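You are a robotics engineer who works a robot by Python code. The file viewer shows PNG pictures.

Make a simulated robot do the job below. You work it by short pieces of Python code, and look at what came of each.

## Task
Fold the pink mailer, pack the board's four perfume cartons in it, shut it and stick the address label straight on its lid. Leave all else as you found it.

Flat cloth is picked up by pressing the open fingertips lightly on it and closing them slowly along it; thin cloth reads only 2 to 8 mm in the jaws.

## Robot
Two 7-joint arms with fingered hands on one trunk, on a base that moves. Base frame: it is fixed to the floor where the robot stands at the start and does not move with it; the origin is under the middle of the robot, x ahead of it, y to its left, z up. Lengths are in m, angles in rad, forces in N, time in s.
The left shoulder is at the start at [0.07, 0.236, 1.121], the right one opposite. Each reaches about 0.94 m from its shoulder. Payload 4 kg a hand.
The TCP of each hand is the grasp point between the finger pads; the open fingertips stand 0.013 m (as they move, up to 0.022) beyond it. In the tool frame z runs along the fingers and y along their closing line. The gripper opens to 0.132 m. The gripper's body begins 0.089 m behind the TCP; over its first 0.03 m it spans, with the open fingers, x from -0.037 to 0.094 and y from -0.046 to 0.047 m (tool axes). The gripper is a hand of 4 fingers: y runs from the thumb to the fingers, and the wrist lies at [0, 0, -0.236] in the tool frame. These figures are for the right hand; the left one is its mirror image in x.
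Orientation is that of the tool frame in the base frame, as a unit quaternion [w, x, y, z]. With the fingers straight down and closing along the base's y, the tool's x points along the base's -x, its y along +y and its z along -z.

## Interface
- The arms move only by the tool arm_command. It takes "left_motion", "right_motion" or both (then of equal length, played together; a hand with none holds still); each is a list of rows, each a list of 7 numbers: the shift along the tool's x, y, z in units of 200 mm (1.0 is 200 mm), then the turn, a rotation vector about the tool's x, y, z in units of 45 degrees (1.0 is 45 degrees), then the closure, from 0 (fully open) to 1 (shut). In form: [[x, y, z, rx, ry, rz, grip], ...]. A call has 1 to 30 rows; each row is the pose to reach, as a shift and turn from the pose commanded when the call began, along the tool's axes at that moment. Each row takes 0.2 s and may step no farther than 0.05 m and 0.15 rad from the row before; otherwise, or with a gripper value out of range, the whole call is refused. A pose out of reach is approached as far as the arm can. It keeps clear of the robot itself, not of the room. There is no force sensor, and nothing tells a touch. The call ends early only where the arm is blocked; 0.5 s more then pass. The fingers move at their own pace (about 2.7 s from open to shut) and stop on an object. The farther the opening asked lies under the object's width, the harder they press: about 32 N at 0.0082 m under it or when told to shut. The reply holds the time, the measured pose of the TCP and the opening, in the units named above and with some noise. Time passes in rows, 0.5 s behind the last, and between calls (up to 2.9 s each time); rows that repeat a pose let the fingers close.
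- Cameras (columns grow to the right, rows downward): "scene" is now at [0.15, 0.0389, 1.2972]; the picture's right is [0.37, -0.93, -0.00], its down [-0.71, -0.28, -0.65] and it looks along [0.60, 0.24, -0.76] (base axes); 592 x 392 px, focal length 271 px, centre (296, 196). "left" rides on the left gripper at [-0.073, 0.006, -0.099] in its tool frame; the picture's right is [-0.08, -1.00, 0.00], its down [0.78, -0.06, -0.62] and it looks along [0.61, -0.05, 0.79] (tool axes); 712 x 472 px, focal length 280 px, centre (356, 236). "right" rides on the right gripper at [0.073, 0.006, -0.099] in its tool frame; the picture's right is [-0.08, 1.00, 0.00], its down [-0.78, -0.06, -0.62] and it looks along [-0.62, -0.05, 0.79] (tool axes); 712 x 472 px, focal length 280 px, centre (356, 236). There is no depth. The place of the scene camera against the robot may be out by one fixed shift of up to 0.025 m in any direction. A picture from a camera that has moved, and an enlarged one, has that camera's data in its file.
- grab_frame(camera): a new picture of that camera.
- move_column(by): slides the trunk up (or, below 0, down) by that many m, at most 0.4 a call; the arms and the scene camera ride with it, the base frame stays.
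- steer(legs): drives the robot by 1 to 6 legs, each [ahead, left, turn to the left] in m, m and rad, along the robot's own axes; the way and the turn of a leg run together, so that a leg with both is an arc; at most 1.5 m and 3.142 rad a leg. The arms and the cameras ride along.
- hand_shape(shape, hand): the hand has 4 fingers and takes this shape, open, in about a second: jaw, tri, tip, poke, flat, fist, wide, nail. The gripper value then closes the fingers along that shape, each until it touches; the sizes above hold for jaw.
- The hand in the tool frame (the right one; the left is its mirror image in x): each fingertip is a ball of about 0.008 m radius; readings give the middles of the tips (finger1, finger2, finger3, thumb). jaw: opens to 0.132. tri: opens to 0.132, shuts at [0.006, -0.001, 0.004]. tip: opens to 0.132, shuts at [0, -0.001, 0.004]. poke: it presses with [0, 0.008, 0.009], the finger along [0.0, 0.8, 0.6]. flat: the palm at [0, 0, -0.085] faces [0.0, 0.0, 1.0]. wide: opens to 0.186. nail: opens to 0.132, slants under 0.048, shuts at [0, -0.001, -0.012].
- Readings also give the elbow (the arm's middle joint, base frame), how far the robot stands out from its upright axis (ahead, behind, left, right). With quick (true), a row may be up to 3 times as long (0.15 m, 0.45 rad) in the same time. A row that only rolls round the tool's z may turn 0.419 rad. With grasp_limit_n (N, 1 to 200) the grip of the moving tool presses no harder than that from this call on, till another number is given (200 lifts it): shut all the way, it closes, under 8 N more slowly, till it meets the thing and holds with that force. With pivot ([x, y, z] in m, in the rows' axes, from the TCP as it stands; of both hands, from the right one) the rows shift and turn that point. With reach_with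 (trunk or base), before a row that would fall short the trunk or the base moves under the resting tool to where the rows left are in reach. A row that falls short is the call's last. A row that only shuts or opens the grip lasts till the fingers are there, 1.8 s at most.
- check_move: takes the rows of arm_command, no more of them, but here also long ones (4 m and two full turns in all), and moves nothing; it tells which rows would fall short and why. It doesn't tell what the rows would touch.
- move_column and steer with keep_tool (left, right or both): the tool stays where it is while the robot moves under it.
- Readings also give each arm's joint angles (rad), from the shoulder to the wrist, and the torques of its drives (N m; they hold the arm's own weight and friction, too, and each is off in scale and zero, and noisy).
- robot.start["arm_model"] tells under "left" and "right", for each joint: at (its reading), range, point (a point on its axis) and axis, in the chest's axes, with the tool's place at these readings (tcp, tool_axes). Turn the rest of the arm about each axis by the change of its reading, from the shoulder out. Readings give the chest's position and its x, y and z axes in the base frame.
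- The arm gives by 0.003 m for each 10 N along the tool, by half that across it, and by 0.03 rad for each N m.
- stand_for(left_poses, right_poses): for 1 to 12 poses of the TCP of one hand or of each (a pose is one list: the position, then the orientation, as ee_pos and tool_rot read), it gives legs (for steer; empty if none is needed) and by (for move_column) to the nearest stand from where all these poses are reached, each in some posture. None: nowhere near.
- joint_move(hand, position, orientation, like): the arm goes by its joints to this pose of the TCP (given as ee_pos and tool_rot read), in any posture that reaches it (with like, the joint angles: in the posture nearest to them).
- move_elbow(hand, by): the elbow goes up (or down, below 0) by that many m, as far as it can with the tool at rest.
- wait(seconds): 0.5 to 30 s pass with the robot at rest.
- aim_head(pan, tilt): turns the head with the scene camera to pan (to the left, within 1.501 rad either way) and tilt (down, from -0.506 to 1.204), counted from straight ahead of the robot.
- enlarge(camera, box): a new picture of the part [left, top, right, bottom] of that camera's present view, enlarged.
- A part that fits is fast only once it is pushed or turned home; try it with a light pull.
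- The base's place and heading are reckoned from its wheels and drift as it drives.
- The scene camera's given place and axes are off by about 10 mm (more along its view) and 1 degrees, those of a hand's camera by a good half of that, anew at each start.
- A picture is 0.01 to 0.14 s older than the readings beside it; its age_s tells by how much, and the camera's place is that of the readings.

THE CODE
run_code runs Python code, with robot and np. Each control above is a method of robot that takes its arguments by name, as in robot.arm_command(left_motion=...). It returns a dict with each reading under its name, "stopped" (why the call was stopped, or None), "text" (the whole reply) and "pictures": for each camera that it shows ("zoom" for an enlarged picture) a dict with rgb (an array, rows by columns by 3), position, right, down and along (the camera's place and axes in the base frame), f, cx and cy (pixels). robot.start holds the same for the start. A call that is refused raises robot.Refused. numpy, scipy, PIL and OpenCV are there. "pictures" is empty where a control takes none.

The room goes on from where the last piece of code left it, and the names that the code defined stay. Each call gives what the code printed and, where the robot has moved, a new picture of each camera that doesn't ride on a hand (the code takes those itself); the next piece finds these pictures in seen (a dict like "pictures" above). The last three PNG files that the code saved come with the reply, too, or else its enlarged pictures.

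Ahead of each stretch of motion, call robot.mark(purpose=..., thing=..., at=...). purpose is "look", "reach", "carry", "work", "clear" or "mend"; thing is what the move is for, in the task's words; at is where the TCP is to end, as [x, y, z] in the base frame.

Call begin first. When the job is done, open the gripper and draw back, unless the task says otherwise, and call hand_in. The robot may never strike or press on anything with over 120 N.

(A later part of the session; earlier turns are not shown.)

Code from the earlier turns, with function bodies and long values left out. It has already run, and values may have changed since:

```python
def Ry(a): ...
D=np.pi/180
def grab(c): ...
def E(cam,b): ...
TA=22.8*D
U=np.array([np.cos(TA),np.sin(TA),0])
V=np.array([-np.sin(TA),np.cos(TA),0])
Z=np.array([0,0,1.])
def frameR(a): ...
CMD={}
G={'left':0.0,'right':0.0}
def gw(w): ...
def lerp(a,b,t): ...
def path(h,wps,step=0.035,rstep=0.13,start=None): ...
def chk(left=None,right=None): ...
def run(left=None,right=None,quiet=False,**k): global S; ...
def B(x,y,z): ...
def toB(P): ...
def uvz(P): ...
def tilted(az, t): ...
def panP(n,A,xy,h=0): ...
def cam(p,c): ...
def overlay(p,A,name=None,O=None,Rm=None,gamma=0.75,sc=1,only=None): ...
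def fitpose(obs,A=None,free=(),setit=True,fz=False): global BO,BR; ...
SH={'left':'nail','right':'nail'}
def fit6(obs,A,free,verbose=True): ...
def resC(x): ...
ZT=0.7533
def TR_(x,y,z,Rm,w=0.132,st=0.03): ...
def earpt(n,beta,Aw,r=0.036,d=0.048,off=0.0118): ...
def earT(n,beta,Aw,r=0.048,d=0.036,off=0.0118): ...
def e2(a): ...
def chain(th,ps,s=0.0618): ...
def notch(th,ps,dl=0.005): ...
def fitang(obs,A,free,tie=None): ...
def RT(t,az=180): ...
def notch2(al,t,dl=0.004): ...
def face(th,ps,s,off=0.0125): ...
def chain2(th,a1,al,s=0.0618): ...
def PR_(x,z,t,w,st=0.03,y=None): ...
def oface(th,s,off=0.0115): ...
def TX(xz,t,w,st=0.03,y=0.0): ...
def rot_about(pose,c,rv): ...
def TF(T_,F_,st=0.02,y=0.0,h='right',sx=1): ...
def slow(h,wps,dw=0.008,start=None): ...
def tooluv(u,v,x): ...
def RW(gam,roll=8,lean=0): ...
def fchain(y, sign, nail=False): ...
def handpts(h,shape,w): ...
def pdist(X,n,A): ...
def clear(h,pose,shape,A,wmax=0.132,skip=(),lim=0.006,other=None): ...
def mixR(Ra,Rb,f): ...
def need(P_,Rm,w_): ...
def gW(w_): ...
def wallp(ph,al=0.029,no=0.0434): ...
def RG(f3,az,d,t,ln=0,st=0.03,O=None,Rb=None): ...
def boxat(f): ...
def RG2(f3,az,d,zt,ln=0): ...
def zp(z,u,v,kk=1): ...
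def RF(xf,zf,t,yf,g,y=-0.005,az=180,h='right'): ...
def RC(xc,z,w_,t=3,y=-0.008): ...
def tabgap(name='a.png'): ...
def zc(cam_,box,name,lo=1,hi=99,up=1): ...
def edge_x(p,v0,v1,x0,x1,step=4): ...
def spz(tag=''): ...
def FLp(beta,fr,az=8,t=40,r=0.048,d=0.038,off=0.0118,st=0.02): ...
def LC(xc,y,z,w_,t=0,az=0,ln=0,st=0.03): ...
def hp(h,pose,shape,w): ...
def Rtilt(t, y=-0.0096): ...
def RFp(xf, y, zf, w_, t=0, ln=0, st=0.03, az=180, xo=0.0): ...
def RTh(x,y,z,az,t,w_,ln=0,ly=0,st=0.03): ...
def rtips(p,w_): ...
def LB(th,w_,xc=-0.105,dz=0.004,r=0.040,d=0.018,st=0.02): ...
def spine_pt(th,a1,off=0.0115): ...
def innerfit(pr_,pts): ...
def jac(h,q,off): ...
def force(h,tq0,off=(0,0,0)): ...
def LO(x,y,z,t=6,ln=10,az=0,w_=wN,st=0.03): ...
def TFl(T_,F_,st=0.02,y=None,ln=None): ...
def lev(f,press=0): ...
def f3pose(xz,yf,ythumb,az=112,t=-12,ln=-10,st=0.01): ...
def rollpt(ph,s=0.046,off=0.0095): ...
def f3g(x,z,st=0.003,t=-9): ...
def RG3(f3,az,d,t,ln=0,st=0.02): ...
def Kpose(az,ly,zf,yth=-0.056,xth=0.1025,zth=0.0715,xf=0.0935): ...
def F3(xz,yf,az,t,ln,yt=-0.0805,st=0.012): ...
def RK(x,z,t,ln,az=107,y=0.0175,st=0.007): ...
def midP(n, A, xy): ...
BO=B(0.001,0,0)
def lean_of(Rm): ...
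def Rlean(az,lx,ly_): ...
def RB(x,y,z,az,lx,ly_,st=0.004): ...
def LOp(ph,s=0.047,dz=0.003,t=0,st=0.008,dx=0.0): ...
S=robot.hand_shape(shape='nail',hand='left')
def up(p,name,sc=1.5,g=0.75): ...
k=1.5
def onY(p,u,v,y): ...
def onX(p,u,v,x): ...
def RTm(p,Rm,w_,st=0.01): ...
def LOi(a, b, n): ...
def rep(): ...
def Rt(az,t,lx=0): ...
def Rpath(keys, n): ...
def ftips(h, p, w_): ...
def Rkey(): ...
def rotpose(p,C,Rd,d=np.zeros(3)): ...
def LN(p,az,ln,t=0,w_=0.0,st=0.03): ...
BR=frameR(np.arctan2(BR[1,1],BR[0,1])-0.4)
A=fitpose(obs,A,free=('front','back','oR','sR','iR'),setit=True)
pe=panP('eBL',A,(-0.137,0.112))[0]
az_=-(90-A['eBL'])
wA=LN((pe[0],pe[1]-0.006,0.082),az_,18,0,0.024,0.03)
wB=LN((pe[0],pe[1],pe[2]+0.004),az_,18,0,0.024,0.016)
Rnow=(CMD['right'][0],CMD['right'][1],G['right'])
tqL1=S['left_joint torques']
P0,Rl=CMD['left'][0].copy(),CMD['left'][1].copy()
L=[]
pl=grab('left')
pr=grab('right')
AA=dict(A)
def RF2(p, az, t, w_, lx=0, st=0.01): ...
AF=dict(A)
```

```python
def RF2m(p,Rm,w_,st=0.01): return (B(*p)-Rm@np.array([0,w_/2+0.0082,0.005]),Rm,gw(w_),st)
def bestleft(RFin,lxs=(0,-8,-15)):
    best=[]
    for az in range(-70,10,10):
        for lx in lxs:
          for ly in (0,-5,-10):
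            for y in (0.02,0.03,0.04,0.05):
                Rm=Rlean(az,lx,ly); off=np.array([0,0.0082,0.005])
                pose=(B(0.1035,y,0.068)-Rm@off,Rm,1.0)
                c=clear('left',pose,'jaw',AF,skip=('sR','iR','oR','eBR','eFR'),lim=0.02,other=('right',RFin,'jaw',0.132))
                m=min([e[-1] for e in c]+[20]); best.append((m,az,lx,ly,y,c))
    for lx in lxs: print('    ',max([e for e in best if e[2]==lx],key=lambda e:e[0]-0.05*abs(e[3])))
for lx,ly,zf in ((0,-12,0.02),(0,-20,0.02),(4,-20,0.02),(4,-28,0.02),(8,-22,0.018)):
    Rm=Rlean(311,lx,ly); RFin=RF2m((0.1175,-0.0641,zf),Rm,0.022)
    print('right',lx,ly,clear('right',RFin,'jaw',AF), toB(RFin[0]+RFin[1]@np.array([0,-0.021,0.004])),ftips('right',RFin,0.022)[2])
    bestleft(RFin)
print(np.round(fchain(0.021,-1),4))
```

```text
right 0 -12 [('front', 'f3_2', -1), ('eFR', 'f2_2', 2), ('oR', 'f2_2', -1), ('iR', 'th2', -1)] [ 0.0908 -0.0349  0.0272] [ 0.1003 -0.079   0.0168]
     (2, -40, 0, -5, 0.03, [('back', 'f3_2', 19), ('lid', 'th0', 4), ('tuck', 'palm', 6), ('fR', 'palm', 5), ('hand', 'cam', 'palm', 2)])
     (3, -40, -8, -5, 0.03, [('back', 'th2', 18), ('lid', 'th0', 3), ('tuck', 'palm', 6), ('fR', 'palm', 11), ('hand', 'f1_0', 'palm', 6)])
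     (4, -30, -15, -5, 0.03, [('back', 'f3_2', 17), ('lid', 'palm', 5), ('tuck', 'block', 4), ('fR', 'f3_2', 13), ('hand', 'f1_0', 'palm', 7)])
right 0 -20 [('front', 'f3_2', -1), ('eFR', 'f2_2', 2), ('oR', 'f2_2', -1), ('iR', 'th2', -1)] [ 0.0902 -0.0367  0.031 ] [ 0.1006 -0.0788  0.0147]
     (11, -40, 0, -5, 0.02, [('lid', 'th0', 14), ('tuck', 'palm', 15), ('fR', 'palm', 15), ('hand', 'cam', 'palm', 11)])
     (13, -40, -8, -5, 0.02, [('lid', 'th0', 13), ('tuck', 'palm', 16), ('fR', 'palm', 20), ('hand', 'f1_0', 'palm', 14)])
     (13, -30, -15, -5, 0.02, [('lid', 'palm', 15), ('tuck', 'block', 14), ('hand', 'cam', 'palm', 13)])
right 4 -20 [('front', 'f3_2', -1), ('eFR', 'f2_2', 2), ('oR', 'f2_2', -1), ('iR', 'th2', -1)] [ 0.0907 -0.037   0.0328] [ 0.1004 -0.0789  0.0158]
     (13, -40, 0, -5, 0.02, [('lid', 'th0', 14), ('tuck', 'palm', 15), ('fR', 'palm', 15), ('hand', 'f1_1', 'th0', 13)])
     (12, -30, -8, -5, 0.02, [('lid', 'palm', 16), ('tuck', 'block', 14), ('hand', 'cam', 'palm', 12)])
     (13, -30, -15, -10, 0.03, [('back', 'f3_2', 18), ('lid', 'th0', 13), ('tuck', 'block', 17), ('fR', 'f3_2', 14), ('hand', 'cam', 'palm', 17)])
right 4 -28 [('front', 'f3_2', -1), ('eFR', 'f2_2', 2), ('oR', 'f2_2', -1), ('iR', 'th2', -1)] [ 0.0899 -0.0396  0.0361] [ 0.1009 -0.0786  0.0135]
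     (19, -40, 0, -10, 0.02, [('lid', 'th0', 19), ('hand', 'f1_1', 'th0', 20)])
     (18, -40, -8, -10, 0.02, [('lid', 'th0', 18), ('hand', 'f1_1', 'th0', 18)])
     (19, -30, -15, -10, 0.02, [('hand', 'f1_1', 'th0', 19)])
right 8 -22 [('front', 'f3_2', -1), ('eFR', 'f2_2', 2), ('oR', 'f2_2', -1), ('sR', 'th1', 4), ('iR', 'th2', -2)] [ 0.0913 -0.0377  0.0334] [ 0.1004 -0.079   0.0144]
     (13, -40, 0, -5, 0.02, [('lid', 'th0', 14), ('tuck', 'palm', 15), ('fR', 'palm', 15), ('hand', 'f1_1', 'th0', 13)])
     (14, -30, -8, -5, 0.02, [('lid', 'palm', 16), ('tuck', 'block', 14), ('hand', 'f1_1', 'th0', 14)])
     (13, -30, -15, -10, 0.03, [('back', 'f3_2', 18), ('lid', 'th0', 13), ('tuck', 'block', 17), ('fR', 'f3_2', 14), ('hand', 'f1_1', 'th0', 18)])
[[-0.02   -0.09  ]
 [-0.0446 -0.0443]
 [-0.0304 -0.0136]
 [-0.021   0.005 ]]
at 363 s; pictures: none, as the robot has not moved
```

```python
def Rf2key():
    Rm=CMD['right'][1]; return toB(CMD['right'][0]+Rm@np.array([0,0.0262,0.005])),Rm
p0,Rm0=Rf2key(); print(p0)
p1=np.array([p0[0]-0.0005,p0[1]+0.0015,0.024]); Rm1=Rlean(311,4,-20)
Rr_=[]
for i in range(5):
    f=(i+1)/5; Rm=mixR(Rm0,Rm1,f); Rr_.append((B(*(p0*(1-f)+p1*f))-Rm@np.array([0,0.0262,0.005]),Rm,G['right']))
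robot.mark(purpose='work',thing='right inner wall of the mailer',at=list(Rr_[-1][0]))
run(None,Rr_); rep(); print(np.round(S['right_fingertips'],4))
pr=grab('right'); overlay(cam(pr,'r'),A,'b.png',sc=1.5); ze=E('scene',[250,200,360,290]); up(ze,'a.png',1.8,0.7)
```

```text
[ 0.118  -0.0657  0.0295]
t 364.8 chest [0.1363, -0.0757, 1.297]
left box [-0.1168  0.0439  0.03  ] err(box)mm [ 0.2  2.1 -0.2] rot [-0.003 -0.004 -0.001] w 0.0005 elb uvz [0.42  0.342 1.244]
   q [1.422, 0.808, -2.068, 1.679, -0.721, -0.358, 0.22] tq [14.1, 1.48, 5.73, 0.53, -0.27, 0.23, -0.14]
right box [ 0.0991 -0.0481  0.035 ] err(box)mm [-1.3 -0.1 -1.4] rot [ 0.005  0.001 -0.002] w 0.0393 elb uvz [ 0.499 -0.304  1.23 ]
   q [1.424, -0.098, -2.115, 1.663, -1.107, -0.552, -0.4] tq [18.98, -1.08, 5.87, 1.43, -0.45, -0.29, 0.27]
L [[-0.0529, -0.0062, 0.0107], [-0.1115, 0.0382, 0.0406], [-0.0357, 0.035, 0.0232], [-0.1266, 0.0439, 0.0451]]
R [[0.1342, -0.0499, 0.0262], [0.117, -0.0655, 0.0221], [0.0997, -0.0787, 0.0173], [0.079, -0.0262, 0.0402]]
FR (array([ 0.3, -0.8,  2.8]), array([ 0.5, -0.7, -0.4, -0.1, -0.1,  0. , -0.1])) FL (array([-0.2,  1.1, -6.9]), array([ 0.7, -0.7, -0.2, -1. , -0.1,  0.4, -0. ]))
[[ 0.0233  0.0272  0.0053]
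 [-0.0003  0.0277  0.0049]
 [-0.0225  0.0266  0.0059]
 [ 0.0001 -0.0299  0.004 ]]
at 365 s; pictures: scene, b.png, a.png
```

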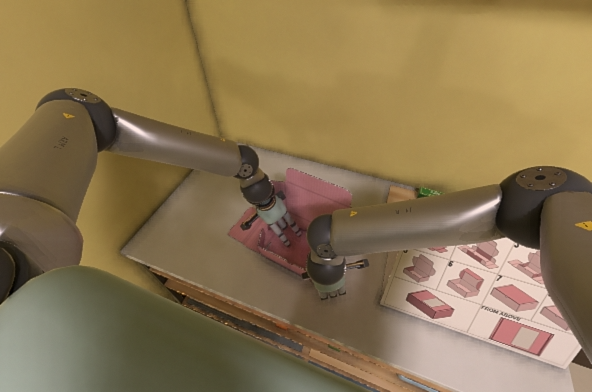

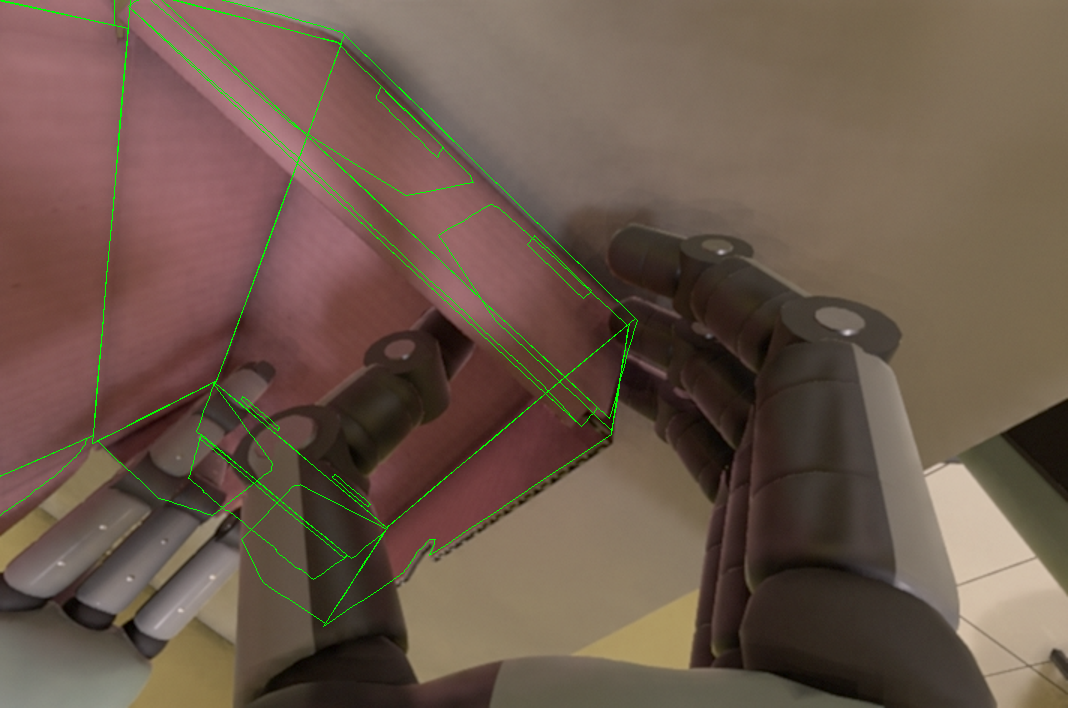

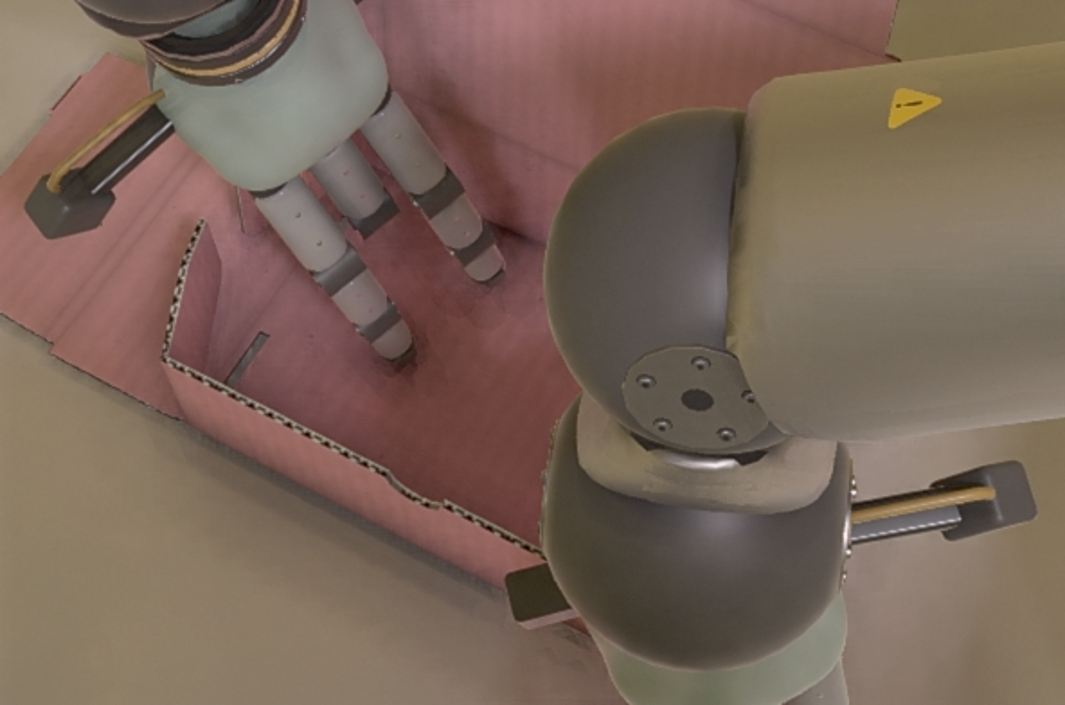

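```python
Pr,Rm=CMD['right'][0].copy(),CMD['right'][1].copy()
ey=Rm[:,1]
run(None,[(Pr+ey*0.001*(i+1),Rm,1.0) for i in range(4)],grasp_limit_n=22); rep(); print(np.round(S['right_fingertips'],4))
pr=grab('right'); overlay(cam(pr,'r'),A,'b.png',sc=1.5); pl=grab('left'); overlay(cam(pl,'l'),A,'a.png',sc=1.5)
```

```text
t 366.3 chest [0.1367, -0.0757, 1.297]
left box [-0.1168  0.044   0.0299] err(box)mm [ 0.2  2.2 -0.3] rot [-0.003 -0.004  0.001] w 0.0004 elb uvz [0.42  0.342 1.244]
   q [1.422, 0.81, -2.068, 1.681, -0.721, -0.36, 0.22] tq [13.77, 1.41, 5.81, 1.36, -0.22, 0.47, -0.15]
right box [ 0.1021 -0.0506  0.0342] err(box)mm [-0.9  0.1 -1. ] rot [ 0.003 -0.006  0.008] w 0.0209 elb uvz [ 0.497 -0.302  1.23 ]
   q [1.421, -0.096, -2.121, 1.672, -1.11, -0.555, -0.4] tq [20.14, -1.88, 8.59, 1.17, 0.07, -1.05, 0.62]
L [[-0.0528, -0.006, 0.0106], [-0.1114, 0.0383, 0.0405], [-0.0356, 0.0353, 0.0231], [-0.1266, 0.044, 0.045]]
R [[0.1241, -0.0411, 0.0346], [0.1152, -0.062, 0.0235], [0.0963, -0.075, 0.0201], [0.0928, -0.0399, 0.0375]]
FR (array([-1.2, -0.7,  8. ]), array([-0.6, -0.7,  0.2, -0.3,  0.1,  0. ,  0.3])) FL (array([ 0.6,  0.2, -6.2]), array([ 0.6, -0.4, -0.2, -0.9, -0. ,  0.3, -0. ]))
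[[ 0.0224  0.0082  0.0015]
 [ 0.0002  0.0196  0.0053]
 [-0.0228  0.0167  0.0052]
 [ 0.0007 -0.0145  0.0012]]
at 366 s; pictures: scene, b.png, a.png
```

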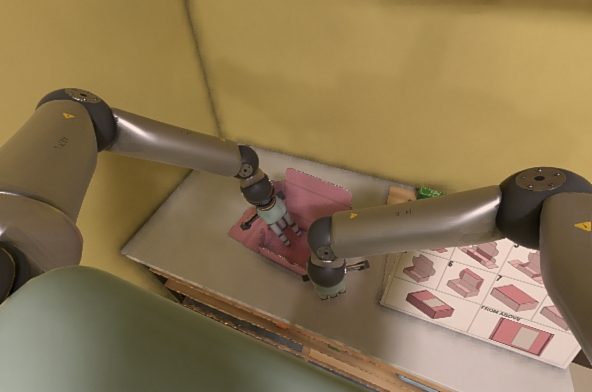

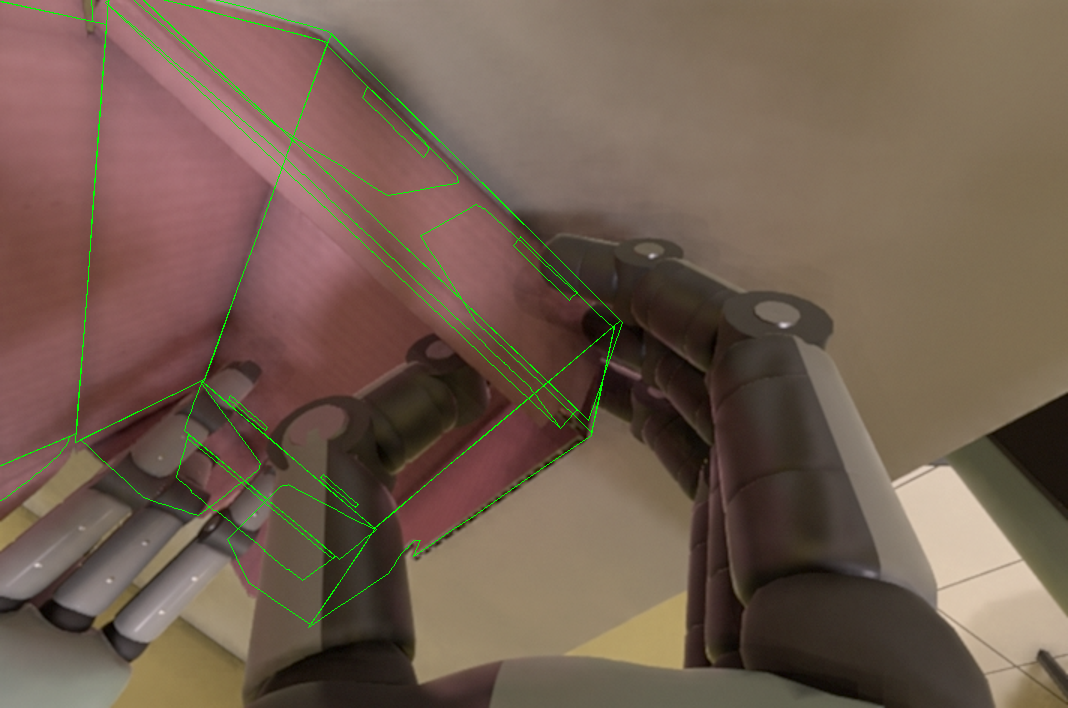

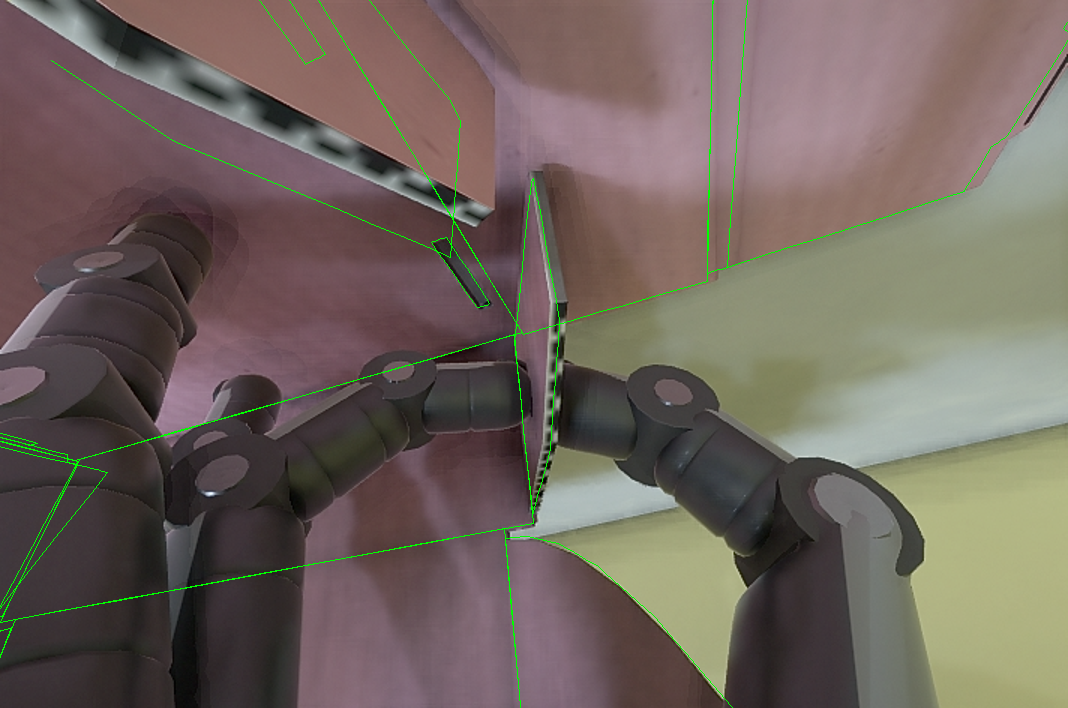

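```python
zr=E('right',[320,220,440,320]); up(zr,'a.png',1.5,0.55)
zb=E('right',[40,0,260,140]); up(zb,'b.png',1.5,0.6)
ze=E('scene',[250,160,380,300]); up(ze,'c.png',1.8,0.7)
```

```text
at 366 s; pictures: a.png, b.png, c.png
```

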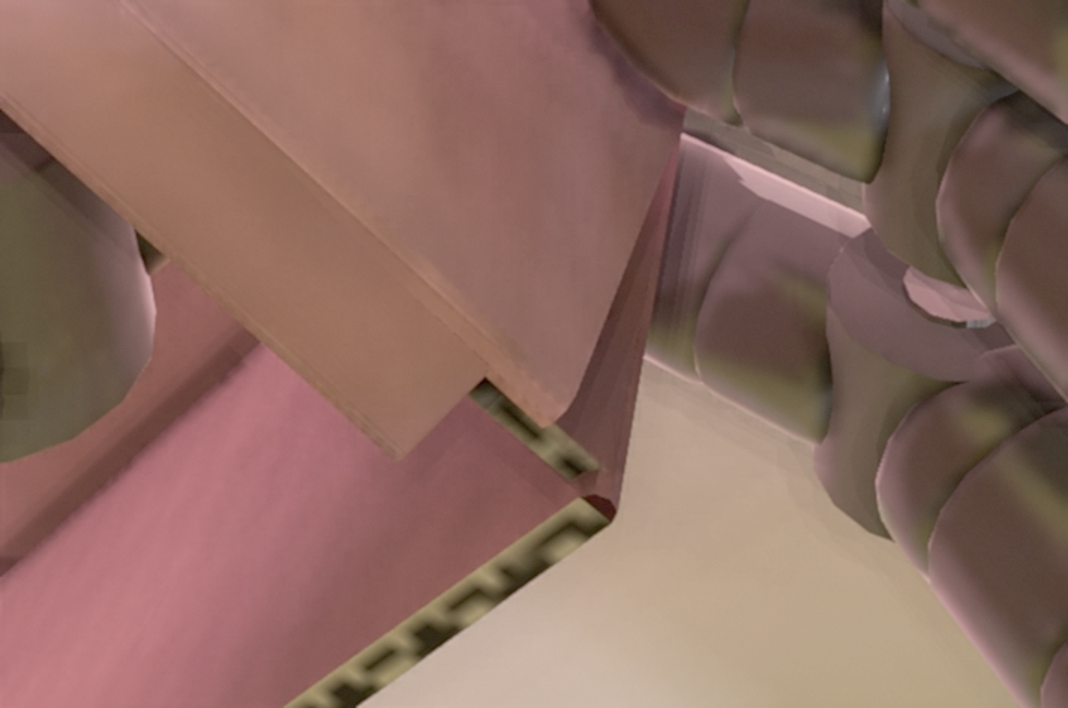

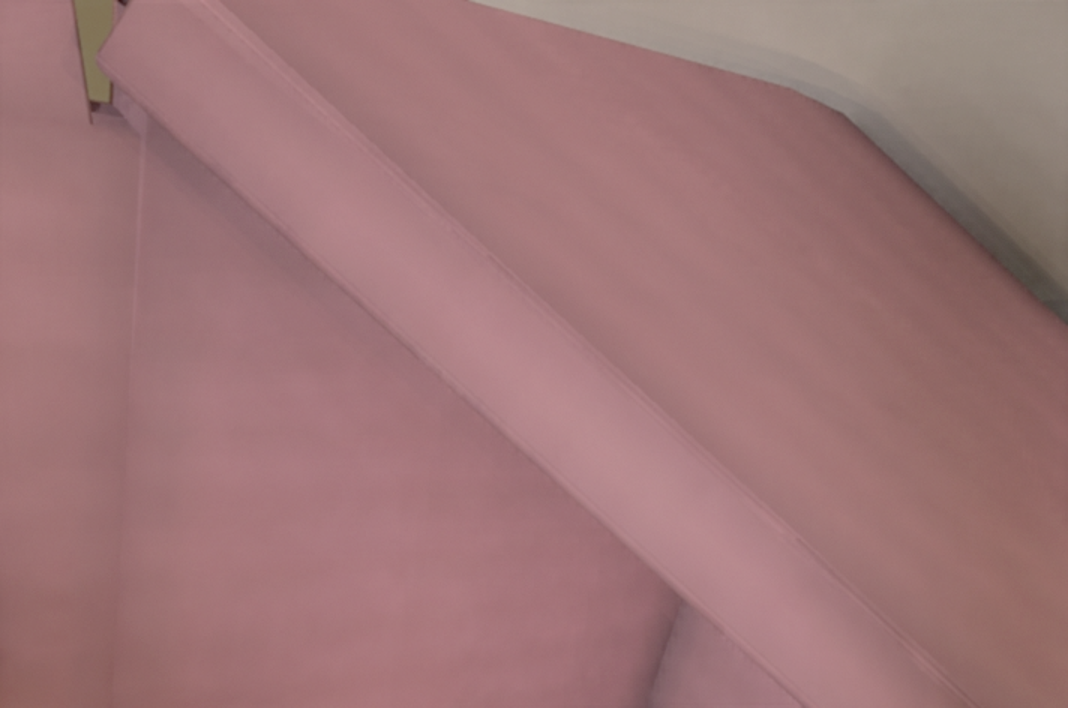

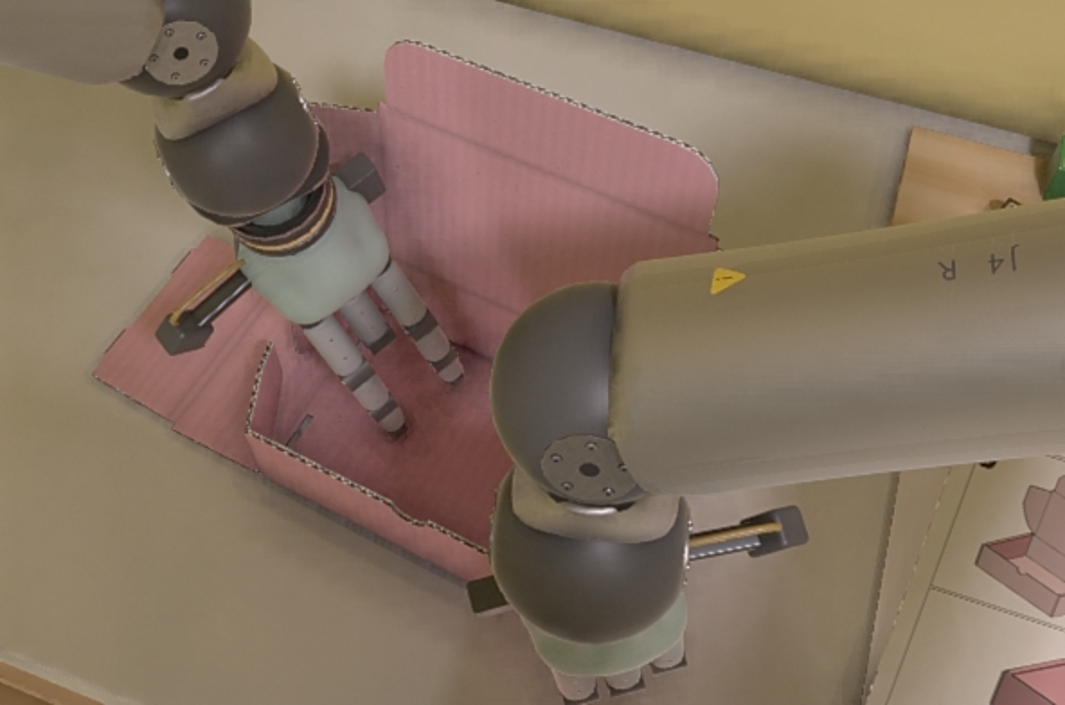

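```python
Lc=(CMD['left'][0].copy(),CMD['left'][1].copy(),G['left'])
upL=-Lc[1][:,2]
g24=gw(0.024)
L=[(Lc[0]+np.array([0,0,0.003]),Lc[1],gw(0.012)),(Lc[0]+np.array([0,0,0.005]),Lc[1],g24),(Lc[0]+np.array([0,0,0.006]),Lc[1],g24)]
Rp=Rlean(-40,0,-6)
mid=(B(-0.055,0.0,0.100),Rlean(-32,-4,-12),gw(0.05),0.03)
L+=path('left',[(Lc[0]+upL*0.045,Lc[1],g24,0.025),mid],start=L[-1])
Rnow=(CMD['right'][0],CMD['right'][1],gw(0.022))
for p in L[2:]: print(clear('left',p,'nail',A,other=('right',Rnow,'jaw',0.132)))
print('open jaw',clear('left',(mid[0],mid[1],0),'jaw',A,lim=0.02,other=('right',Rnow,'jaw',0.132)))
robot.mark(purpose='clear',thing='back-left ear of the mailer',at=list(mid[0]))
run(L,None,quiet=True)
S=robot.hand_shape(shape='jaw',hand='left'); G['left']=0; SH['left']='jaw'
def LP(p,Rm=None,g=1.0,st=0.02):
    Rm=Rp if Rm is None else Rm; return (B(*p)-Rm@np.array([0,0.009,0.003]),Rm,g,st)
hv=LP((0.085,0.024,0.098))
L=[]
for i in range(12):
    f=(i+1)/12; e=lerp((mid[0],mid[1],0),hv[:3],f**1.6); L.append((e[0],e[1],min(1,f*1.05)))
for p in L[::2]+L[-1:]: print(clear('left',p,'jaw',A,lim=0.012,other=('right',Rnow,'jaw',0.132)))
rep(); pl=grab('left'); overlay(cam(pl,'l'),A,'a.png',sc=1.5)
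```

```text
[]
[]
[]
[]
[]
[]
open jaw []
[]
[]
[]
[]
[('hand', 'f1_1', 'th0', 21)]
[('hand', 'f1_1', 'th0', 14)]
[('hand', 'f1_0', 'palm', 13)]
L [[-0.0014, -0.0581, 0.0817], [0.0083, -0.0378, 0.0866], [0.0222, -0.0187, 0.0908], [-0.1171, 0.0393, 0.0954]]
R [[0.1219, -0.0392, 0.0379], [0.1097, -0.0577, 0.0279], [0.0891, -0.0692, 0.0281], [0.0952, -0.0428, 0.0372]]
FR (array([ 0. , -2.3,  4.7]), array([-0.7,  0.4,  0.8, -0.3, -0.2, -0. , -0.1])) FL (array([ 0.5,  1.6, -1.3]), array([-0.1, -0.5,  0.4, -1. , -0.1,  0.3,  0.1]))
at 369 s; pictures: scene, a.png
```

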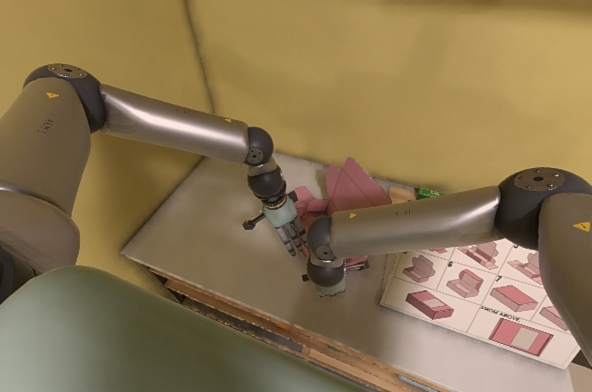

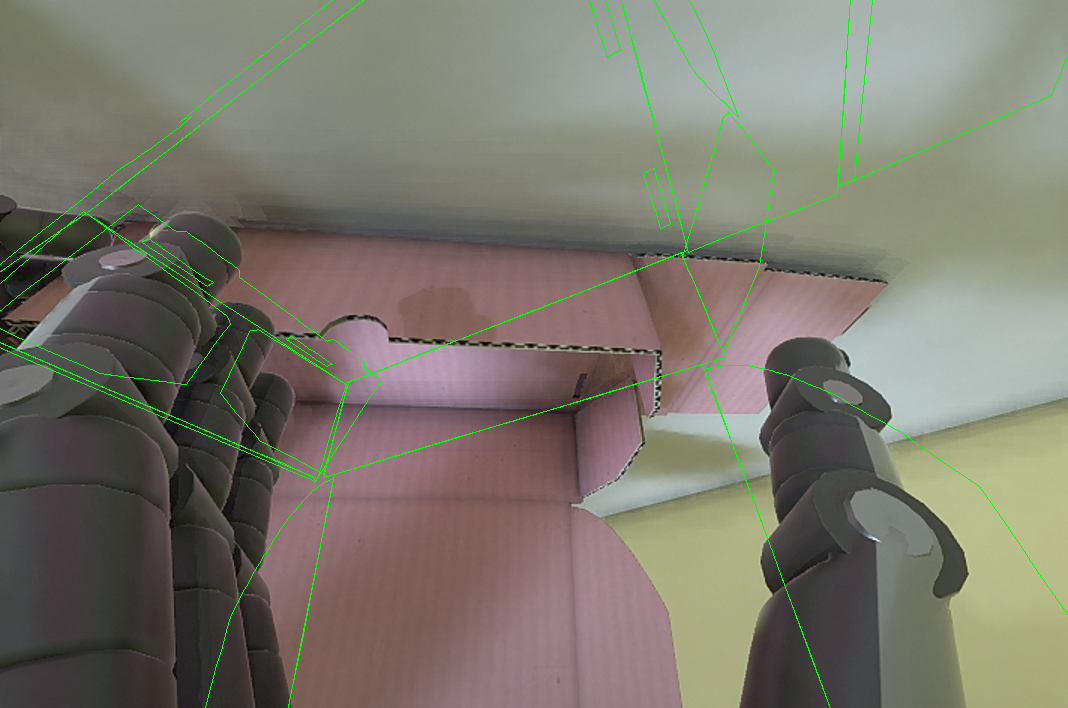

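```python
pr=grab('right'); up(pr,'a.png',1.5,0.6); ze=E('scene',[260,130,470,270]); up(ze,'b.png',1.8,0.7); up(pl,'c.png',1.5,0.7); print(S['right_fingertips'],S['right_grip_width'])
```

```text
[[0.0223, 0.0048, 0.0011], [-0.0006, 0.0122, 0.0048], [-0.0232, 0.0062, 0.0019], [0.0001, -0.0104, 0.0021]] 0.0108
at 369 s; pictures: a.png, b.png, c.png
```

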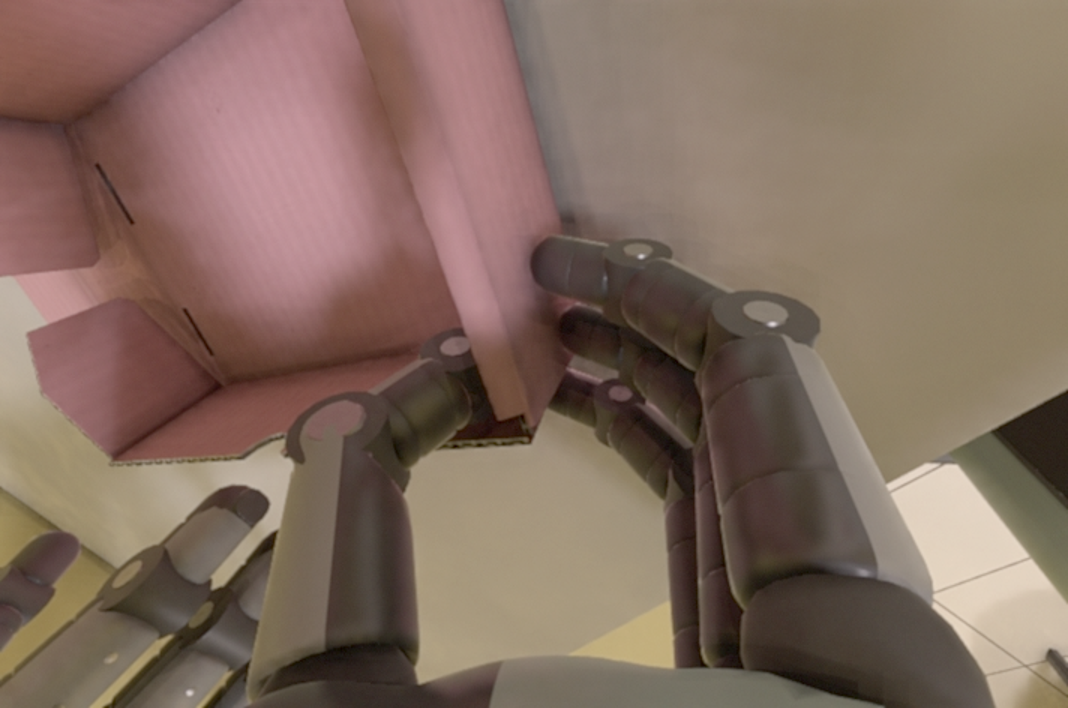

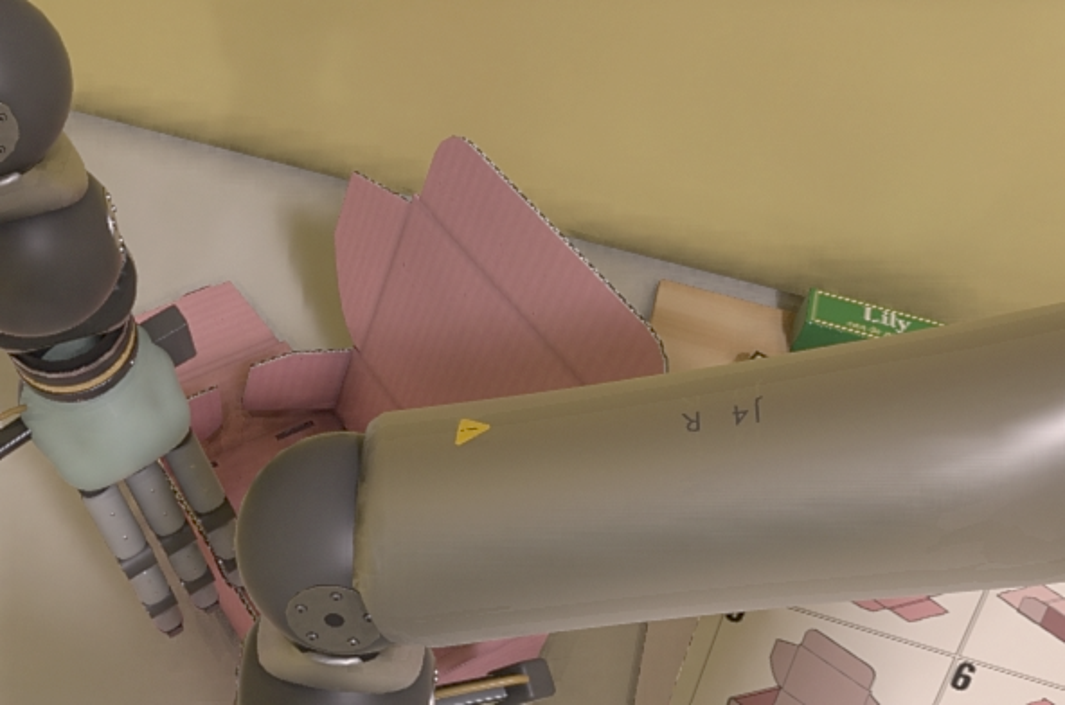

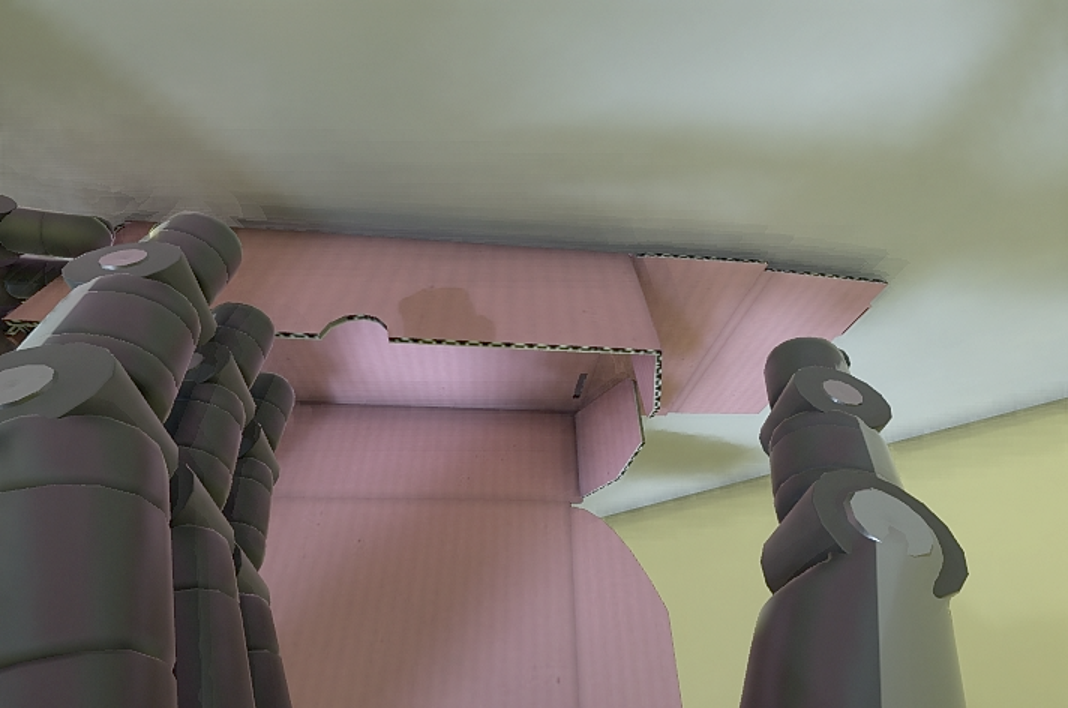

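```python
pl_=cam(pl,'l'); pr_=cam(pr,'r'); ZE=cam(ze,'s')
obs=[('wFL',pl_,659/k,353/k),('iFL',pl_,887/k,283/k),(('oL',(-0.170,-0.0697)),pl_,767/k,263/k),(('back',(-0.103,0.131)),pl_,581/k,500/k),(('base',(-0.1065,-0.0697)),pl_,633/k,256/k),
 (('base',(-0.1015,0.0505)),pl_,577/k,398/k),(('base',(-0.1015,0.0225)),pl_,583/k,374/k),('nL',pl_,388/k,340/k),('nR',pl_,322/k,336/k),
 ('wFR',pr_,530/k,440/k),('wFL',pr_,111/k,463/k),(('base',(-0.1015,0.0505)),pr_,97/k,165/k),(('base',(-0.1015,0.0225)),pr_,132/k,222/k),(('base',(-0.1015,-0.0225)),pr_,185/k,309/k),(('base',(-0.1015,-0.0505)),pr_,213/k,354/k),
 (('oR',(0.17,-0.0697)),pr_,532/k,426/k),(('iR',(0.176,-0.0657)),pr_,497/k,421/k),
 ('lidL',ZE,418/1.8,197/1.8),('iBL',ZE,229/1.8,282/1.8),('fL',ZE,354/1.8,172/1.8)][:-1]
BO0,BR0=BO.copy(),BR.copy()
BR=frameR(np.arctan2(BR[1,1],BR[0,1])-0.55); BO=BO0+BR0@np.array([0.105,-0.05,0])-BR@np.array([0.105,-0.055,0])
A=fitpose(obs,dict(A,sR=70,iR=110),free=('front','back','oR'),setit=True)
A6,O6,R6=fit6(obs,A,('front','back','oR','sR'))
rep(); Rb=BR.T@CMD['right'][1]; print('az',np.arctan2(Rb[1,1],Rb[0,1])/D%360,lean_of(CMD['right'][1]))
for n,xy in (('fR',(0.150,0.2374)),('fR',(0.150,0.19)),('tuck',(0.09,0.32)),('iL',(-0.24,0.06)),('base',(0.108,0.07))):
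    print(n,uvz(O6+R6@panP(n,A6,xy)[0]))
overlay(pr_,A6,'a.png',O6,R6,sc=1.5); overlay(pl_,A6,'c.png',O6,R6,sc=1.5)
```

```text
pose uvz [ 0.644 -0.021  0.754] yaw rel table -41.8 shift(box) [-4.8  2.7  0.3] {'front': 86.0, 'back': 81.0, 'oR': 91.1} res mm [3.7 4.3 2.5 0.9 2.5 2.  2.4 5.  4.2 1.7 5.8 3.5 3.6 4.3 4.3 1.1 1.3 2.9
 1. ]
shift mm [ 1.4 -0.3  2.5] rot deg [-1.5  0.7  0.5] {'front': 83.7, 'back': 82.8, 'oR': 91.9, 'sR': 60.2} res [1.8 1.7 1.3 2.2 0.6 1.3 0.5 1.1 0.7 1.  0.6 1.7 1.6 1.1 1.4 1.  1.1 2.
 3. ]
L [[0.027, -0.1194, 0.0814], [0.024, -0.0971, 0.0863], [0.0252, -0.0735, 0.0905], [-0.1231, -0.1015, 0.0951]]
R [[0.1197, -0.036, 0.0375], [0.1196, -0.0582, 0.0275], [0.1087, -0.079, 0.0278], [0.0994, -0.0536, 0.0369]]
FR (array([ 1.3, -1.9,  4.7]), array([-0.7,  0.4,  0.8, -0.3, -0.2, -0. , -0.1])) FL (array([-0.4,  1.6, -1.3]), array([-0.1, -0.5,  0.4, -1. , -0.1,  0.3,  0.1]))
az 347.5819254609705 [ 14.5 -14.9]
fR [ 0.619 -0.203  0.918]
fR [ 0.611 -0.196  0.872]
tuck [ 0.671 -0.17   0.999]
iL [0.847 0.119 0.758]
base [ 0.625 -0.149  0.753]
at 369 s; pictures: a.png, c.png
```

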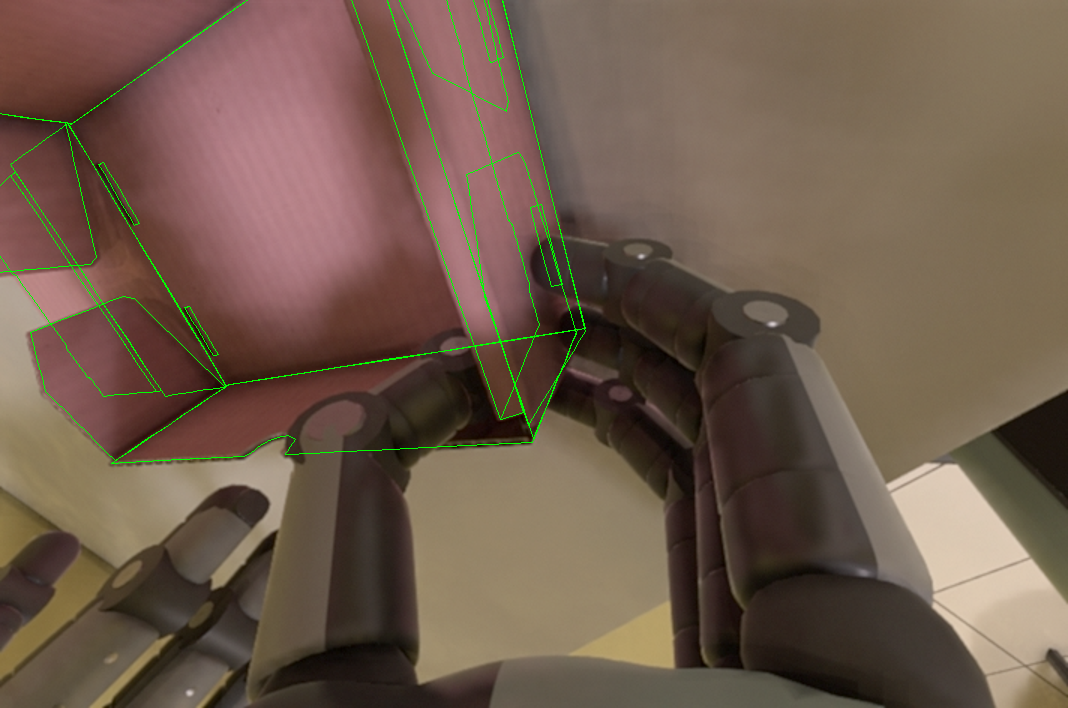

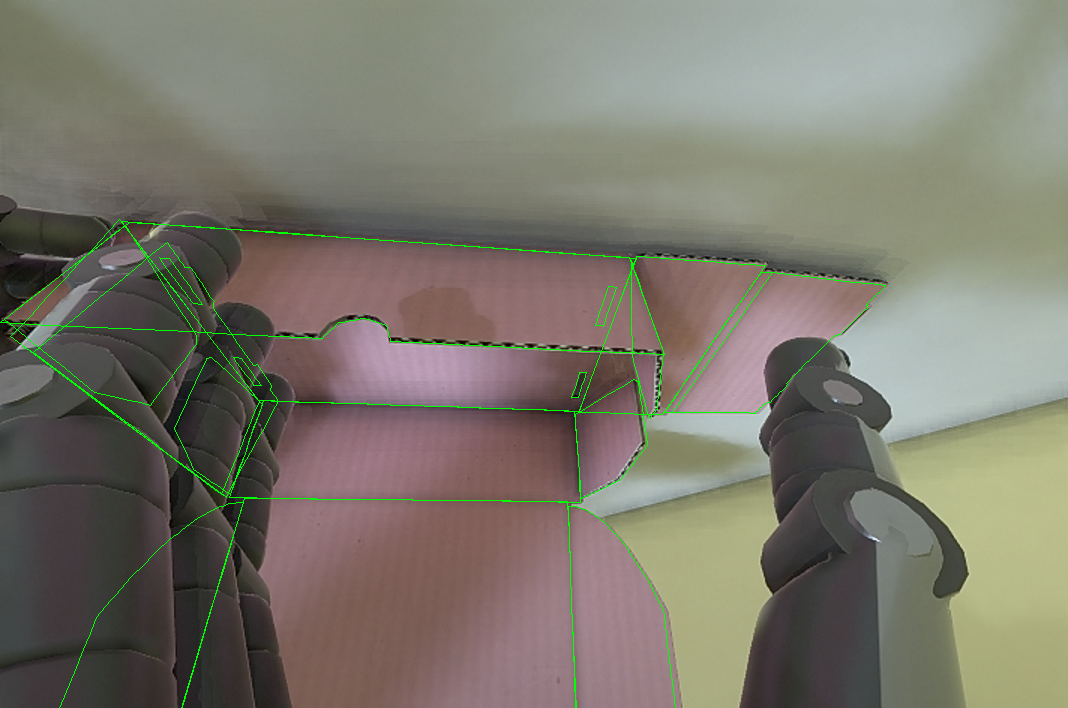

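```python
BO=O6.copy(); BO[2]=ZT; BR=frameR(np.arctan2(R6[1,1],R6[0,1])); A=dict(A6)
rep()
Rnow=(CMD['right'][0],CMD['right'][1],gw(0.006))
AF=dict(A); AF.update(oR=90,sR=75,iR=105)
print(clear('right',Rnow,'jaw',AF))
Pn,Rr2,Nn=handpts('right','jaw',0.006); Xn=toB(Rnow[0]+Pn@Rnow[1].T); print('cam',Xn[Nn.index('cam')],'wrist',Xn[Nn.index('wrist')+2])
best=[]
for digit in ('f2','th'):
  for az in range(-100,50,15):
    for lx in (0,-8,-16,-24,-32):
      for ly in (0,-6,-12):
        for y in (0.01,0.025,0.04,0.055):
          for w_ in ((0.0,0.06) if digit=='f2' else (0.0,0.06)):
            Rm=Rlean(az,lx,ly); off=np.array([0,w_/2+0.0082,0.005]) if digit=='f2' else np.array([0,-w_/2-0.0102,0.004])
            pose=(B(0.1035,y,0.068)-Rm@off,Rm,gw(w_))
            c=clear('left',pose,'jaw',AF,skip=('sR','iR','oR','eBR','eFR'),lim=0.02,other=('right',Rnow,'jaw',0.132))
            m=min([e[-1] for e in c]+[20]); best.append((m,digit,az,lx,ly,y,w_,c))
for lx in (0,-8,-16,-24,-32):
    for dg in ('f2','th'):
        print('  ',max([e for e in best if e[3]==lx and e[1]==dg],key=lambda e:e[0]-0.05*abs(e[4])))
```

```text
L [[0.0246, -0.1194, 0.0817], [0.0217, -0.097, 0.0866], [0.0232, -0.0735, 0.0908], [-0.1254, -0.1002, 0.0954]]
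R [[0.1181, -0.0367, 0.0379], [0.1178, -0.0589, 0.0279], [0.1067, -0.0797, 0.0281], [0.0976, -0.0542, 0.0372]]
FR (array([ 1.3, -1.9,  4.7]), array([-0.7,  0.4,  0.8, -0.3, -0.2, -0. , -0.1])) FL (array([-0.4,  1.6, -1.3]), array([-0.1, -0.5,  0.4, -1. , -0.1,  0.3,  0.1]))
[('front', 'f3_2', 0), ('eFR', 'th2', 0), ('oR', 'f2_2', -1), ('sR', 'th1', 3), ('iR', 'th2', -6)]
cam [ 0.1606 -0.0107  0.1462] wrist [ 0.1651 -0.116   0.2565]
   (20, 'f2', -25, 0, 0, 0.01, 0.06, [('tuck', 'block', 20), ('hand', 'f1_0', 'palm', 26)])
   (10, 'th', -100, 0, 0, 0.025, 0.0, [('fR', 'th0', 18), ('hand', 'f3_0', 'cam', 10)])
   (20, 'f2', -10, -8, 0, 0.01, 0.06, [('hand', 'f1_2', 'th1', 26)])
   (13, 'th', -100, -8, 0, 0.025, 0.0, [('lid', 'th0', 19), ('fR', 'th0', 18), ('hand', 'f3_0', 'palm', 13)])
   (20, 'f2', -10, -16, 0, 0.01, 0.06, [('hand', 'f1_2', 'th1', 25)])
   (15, 'th', -100, -16, 0, 0.025, 0.0, [('lid', 'th0', 18), ('fR', 'th0', 18), ('hand', 'f3_0', 'palm', 15)])
   (20, 'f2', -10, -24, 0, 0.01, 0.06, [('hand', 'f1_1', 'th0', 25)])
   (15, 'th', -100, -24, 0, 0.025, 0.0, [('lid', 'th0', 18), ('fR', 'th0', 18), ('hand', 'f2_0', 'th0', 15)])
   (20, 'f2', -10, -32, 0, 0.01, 0.0, [('hand', 'f1_0', 'palm', 21)])
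   (19, 'th', -25, -32, -12, 0.04, 0.0, [('hand', 'f3_0', 'cam', 19)])
at 369 s; pictures: none, as the robot has not moved
```

```python
def frame_at(u,v,yaw): return (U*u+V*v+Z*ZT, frameR(TA+yaw*D))
def carry_frames(O1,R1,n,piv):
    # frames turning about box point piv, which goes straight
    a0=np.arctan2(BR[1,1],BR[0,1]); a1=np.arctan2(R1[1,1],R1[0,1]); p0=BO+BR@piv; p1=O1+R1@piv; out=[]
    for i in range(n):
        f=(i+1)/n; f=f*f*(3-2*f)*0.5+0.5*f; Rm=frameR(a0+(a1-a0)*f); out.append((p0+(p1-p0)*f-Rm@piv,Rm,f))
    return out
print(U,V,np.round(frameR(TA),3))
O1,R1=frame_at(0.565,0.03,4)
FRM=carry_frames(O1,R1,9,np.array([0.105,-0.055,0]))
pR=BR.T@(CMD['right'][0]-BO); RR=BR.T@CMD['right'][1]
Rr_=[(O+Rm@pR-Z*0.002*f,Rm@RR,1.0) for O,Rm,f in FRM]
BOs,BRs=BO.copy(),BR.copy(); BO,BR=O1,R1
wL=0.056
def LF(p,az=-5,lx=-3,ly=0,w_=wL,st=0.02):
    Rm=Rlean(az,lx,ly); return (B(*p)-Rm@np.array([0,w_/2+0.0082,0.002]),Rm,gw(w_),st)
hv=LF((0.06,0.005,0.105))
curL=(CMD['left'][0],CMD['left'][1],G['left'])
L=[]
for i in range(9):
    f=(i+1)/9; e=lerp(curL,hv[:3],f); P=e[0]-U*0.03*np.sin(np.pi*f); L.append((P,e[1],e[2]))
for (O,Rm,f),l,r in zip(FRM,L,Rr_):
    BO,BR=O,Rm; print(clear('left',l,'jaw',A,lim=0.02,other=('right',(r[0],r[1],gw(0.006)),'jaw',0.132)),uvz(O+Rm@panP('fR',A,(0.15,0.2374))[0]))
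BO,BR=BOs,BRs
chk(L,Rr_)
```

```text
[0.9219 0.3875 0.    ] [-0.3875  0.9219  0.    ] [[ 0.388  0.922  0.   ]
 [-0.922  0.388  0.   ]
 [ 0.     0.     1.   ]]
[] [ 0.623 -0.194  0.92 ]
[('hand', 'f3_2', 'th0', 28)] [ 0.632 -0.188  0.92 ]
[('hand', 'f3_2', 'th0', 25)] [ 0.641 -0.179  0.92 ]
[('hand', 'f2_2', 'th0', 23)] [ 0.65  -0.169  0.92 ]
[('hand', 'f2_2', 'th0', 21)] [ 0.658 -0.156  0.92 ]
[('hand', 'f1_2', 'th0', 20)] [ 0.664 -0.144  0.92 ]
[('hand', 'f1_2', 'th0', 18)] [ 0.668 -0.131  0.92 ]
[('hand', 'f1_2', 'th0', 21)] [ 0.671 -0.121  0.92 ]
[('hand', 'f1_2', 'th0', 28)] [ 0.672 -0.113  0.92 ]
every row is in reach
left fingertips at the last pose, as now bent (base frame): [[0.534, 0.152, 0.852], [0.556, 0.16, 0.852], [0.577, 0.168, 0.852], [0.5, 0.299, 0.846]]
right fingertips at the last pose, as now bent (base frame): [[0.53, 0.125, 0.788], [0.509, 0.116, 0.78], [0.485, 0.118, 0.779], [0.504, 0.137, 0.788]]
at 369 s; pictures: scene
```

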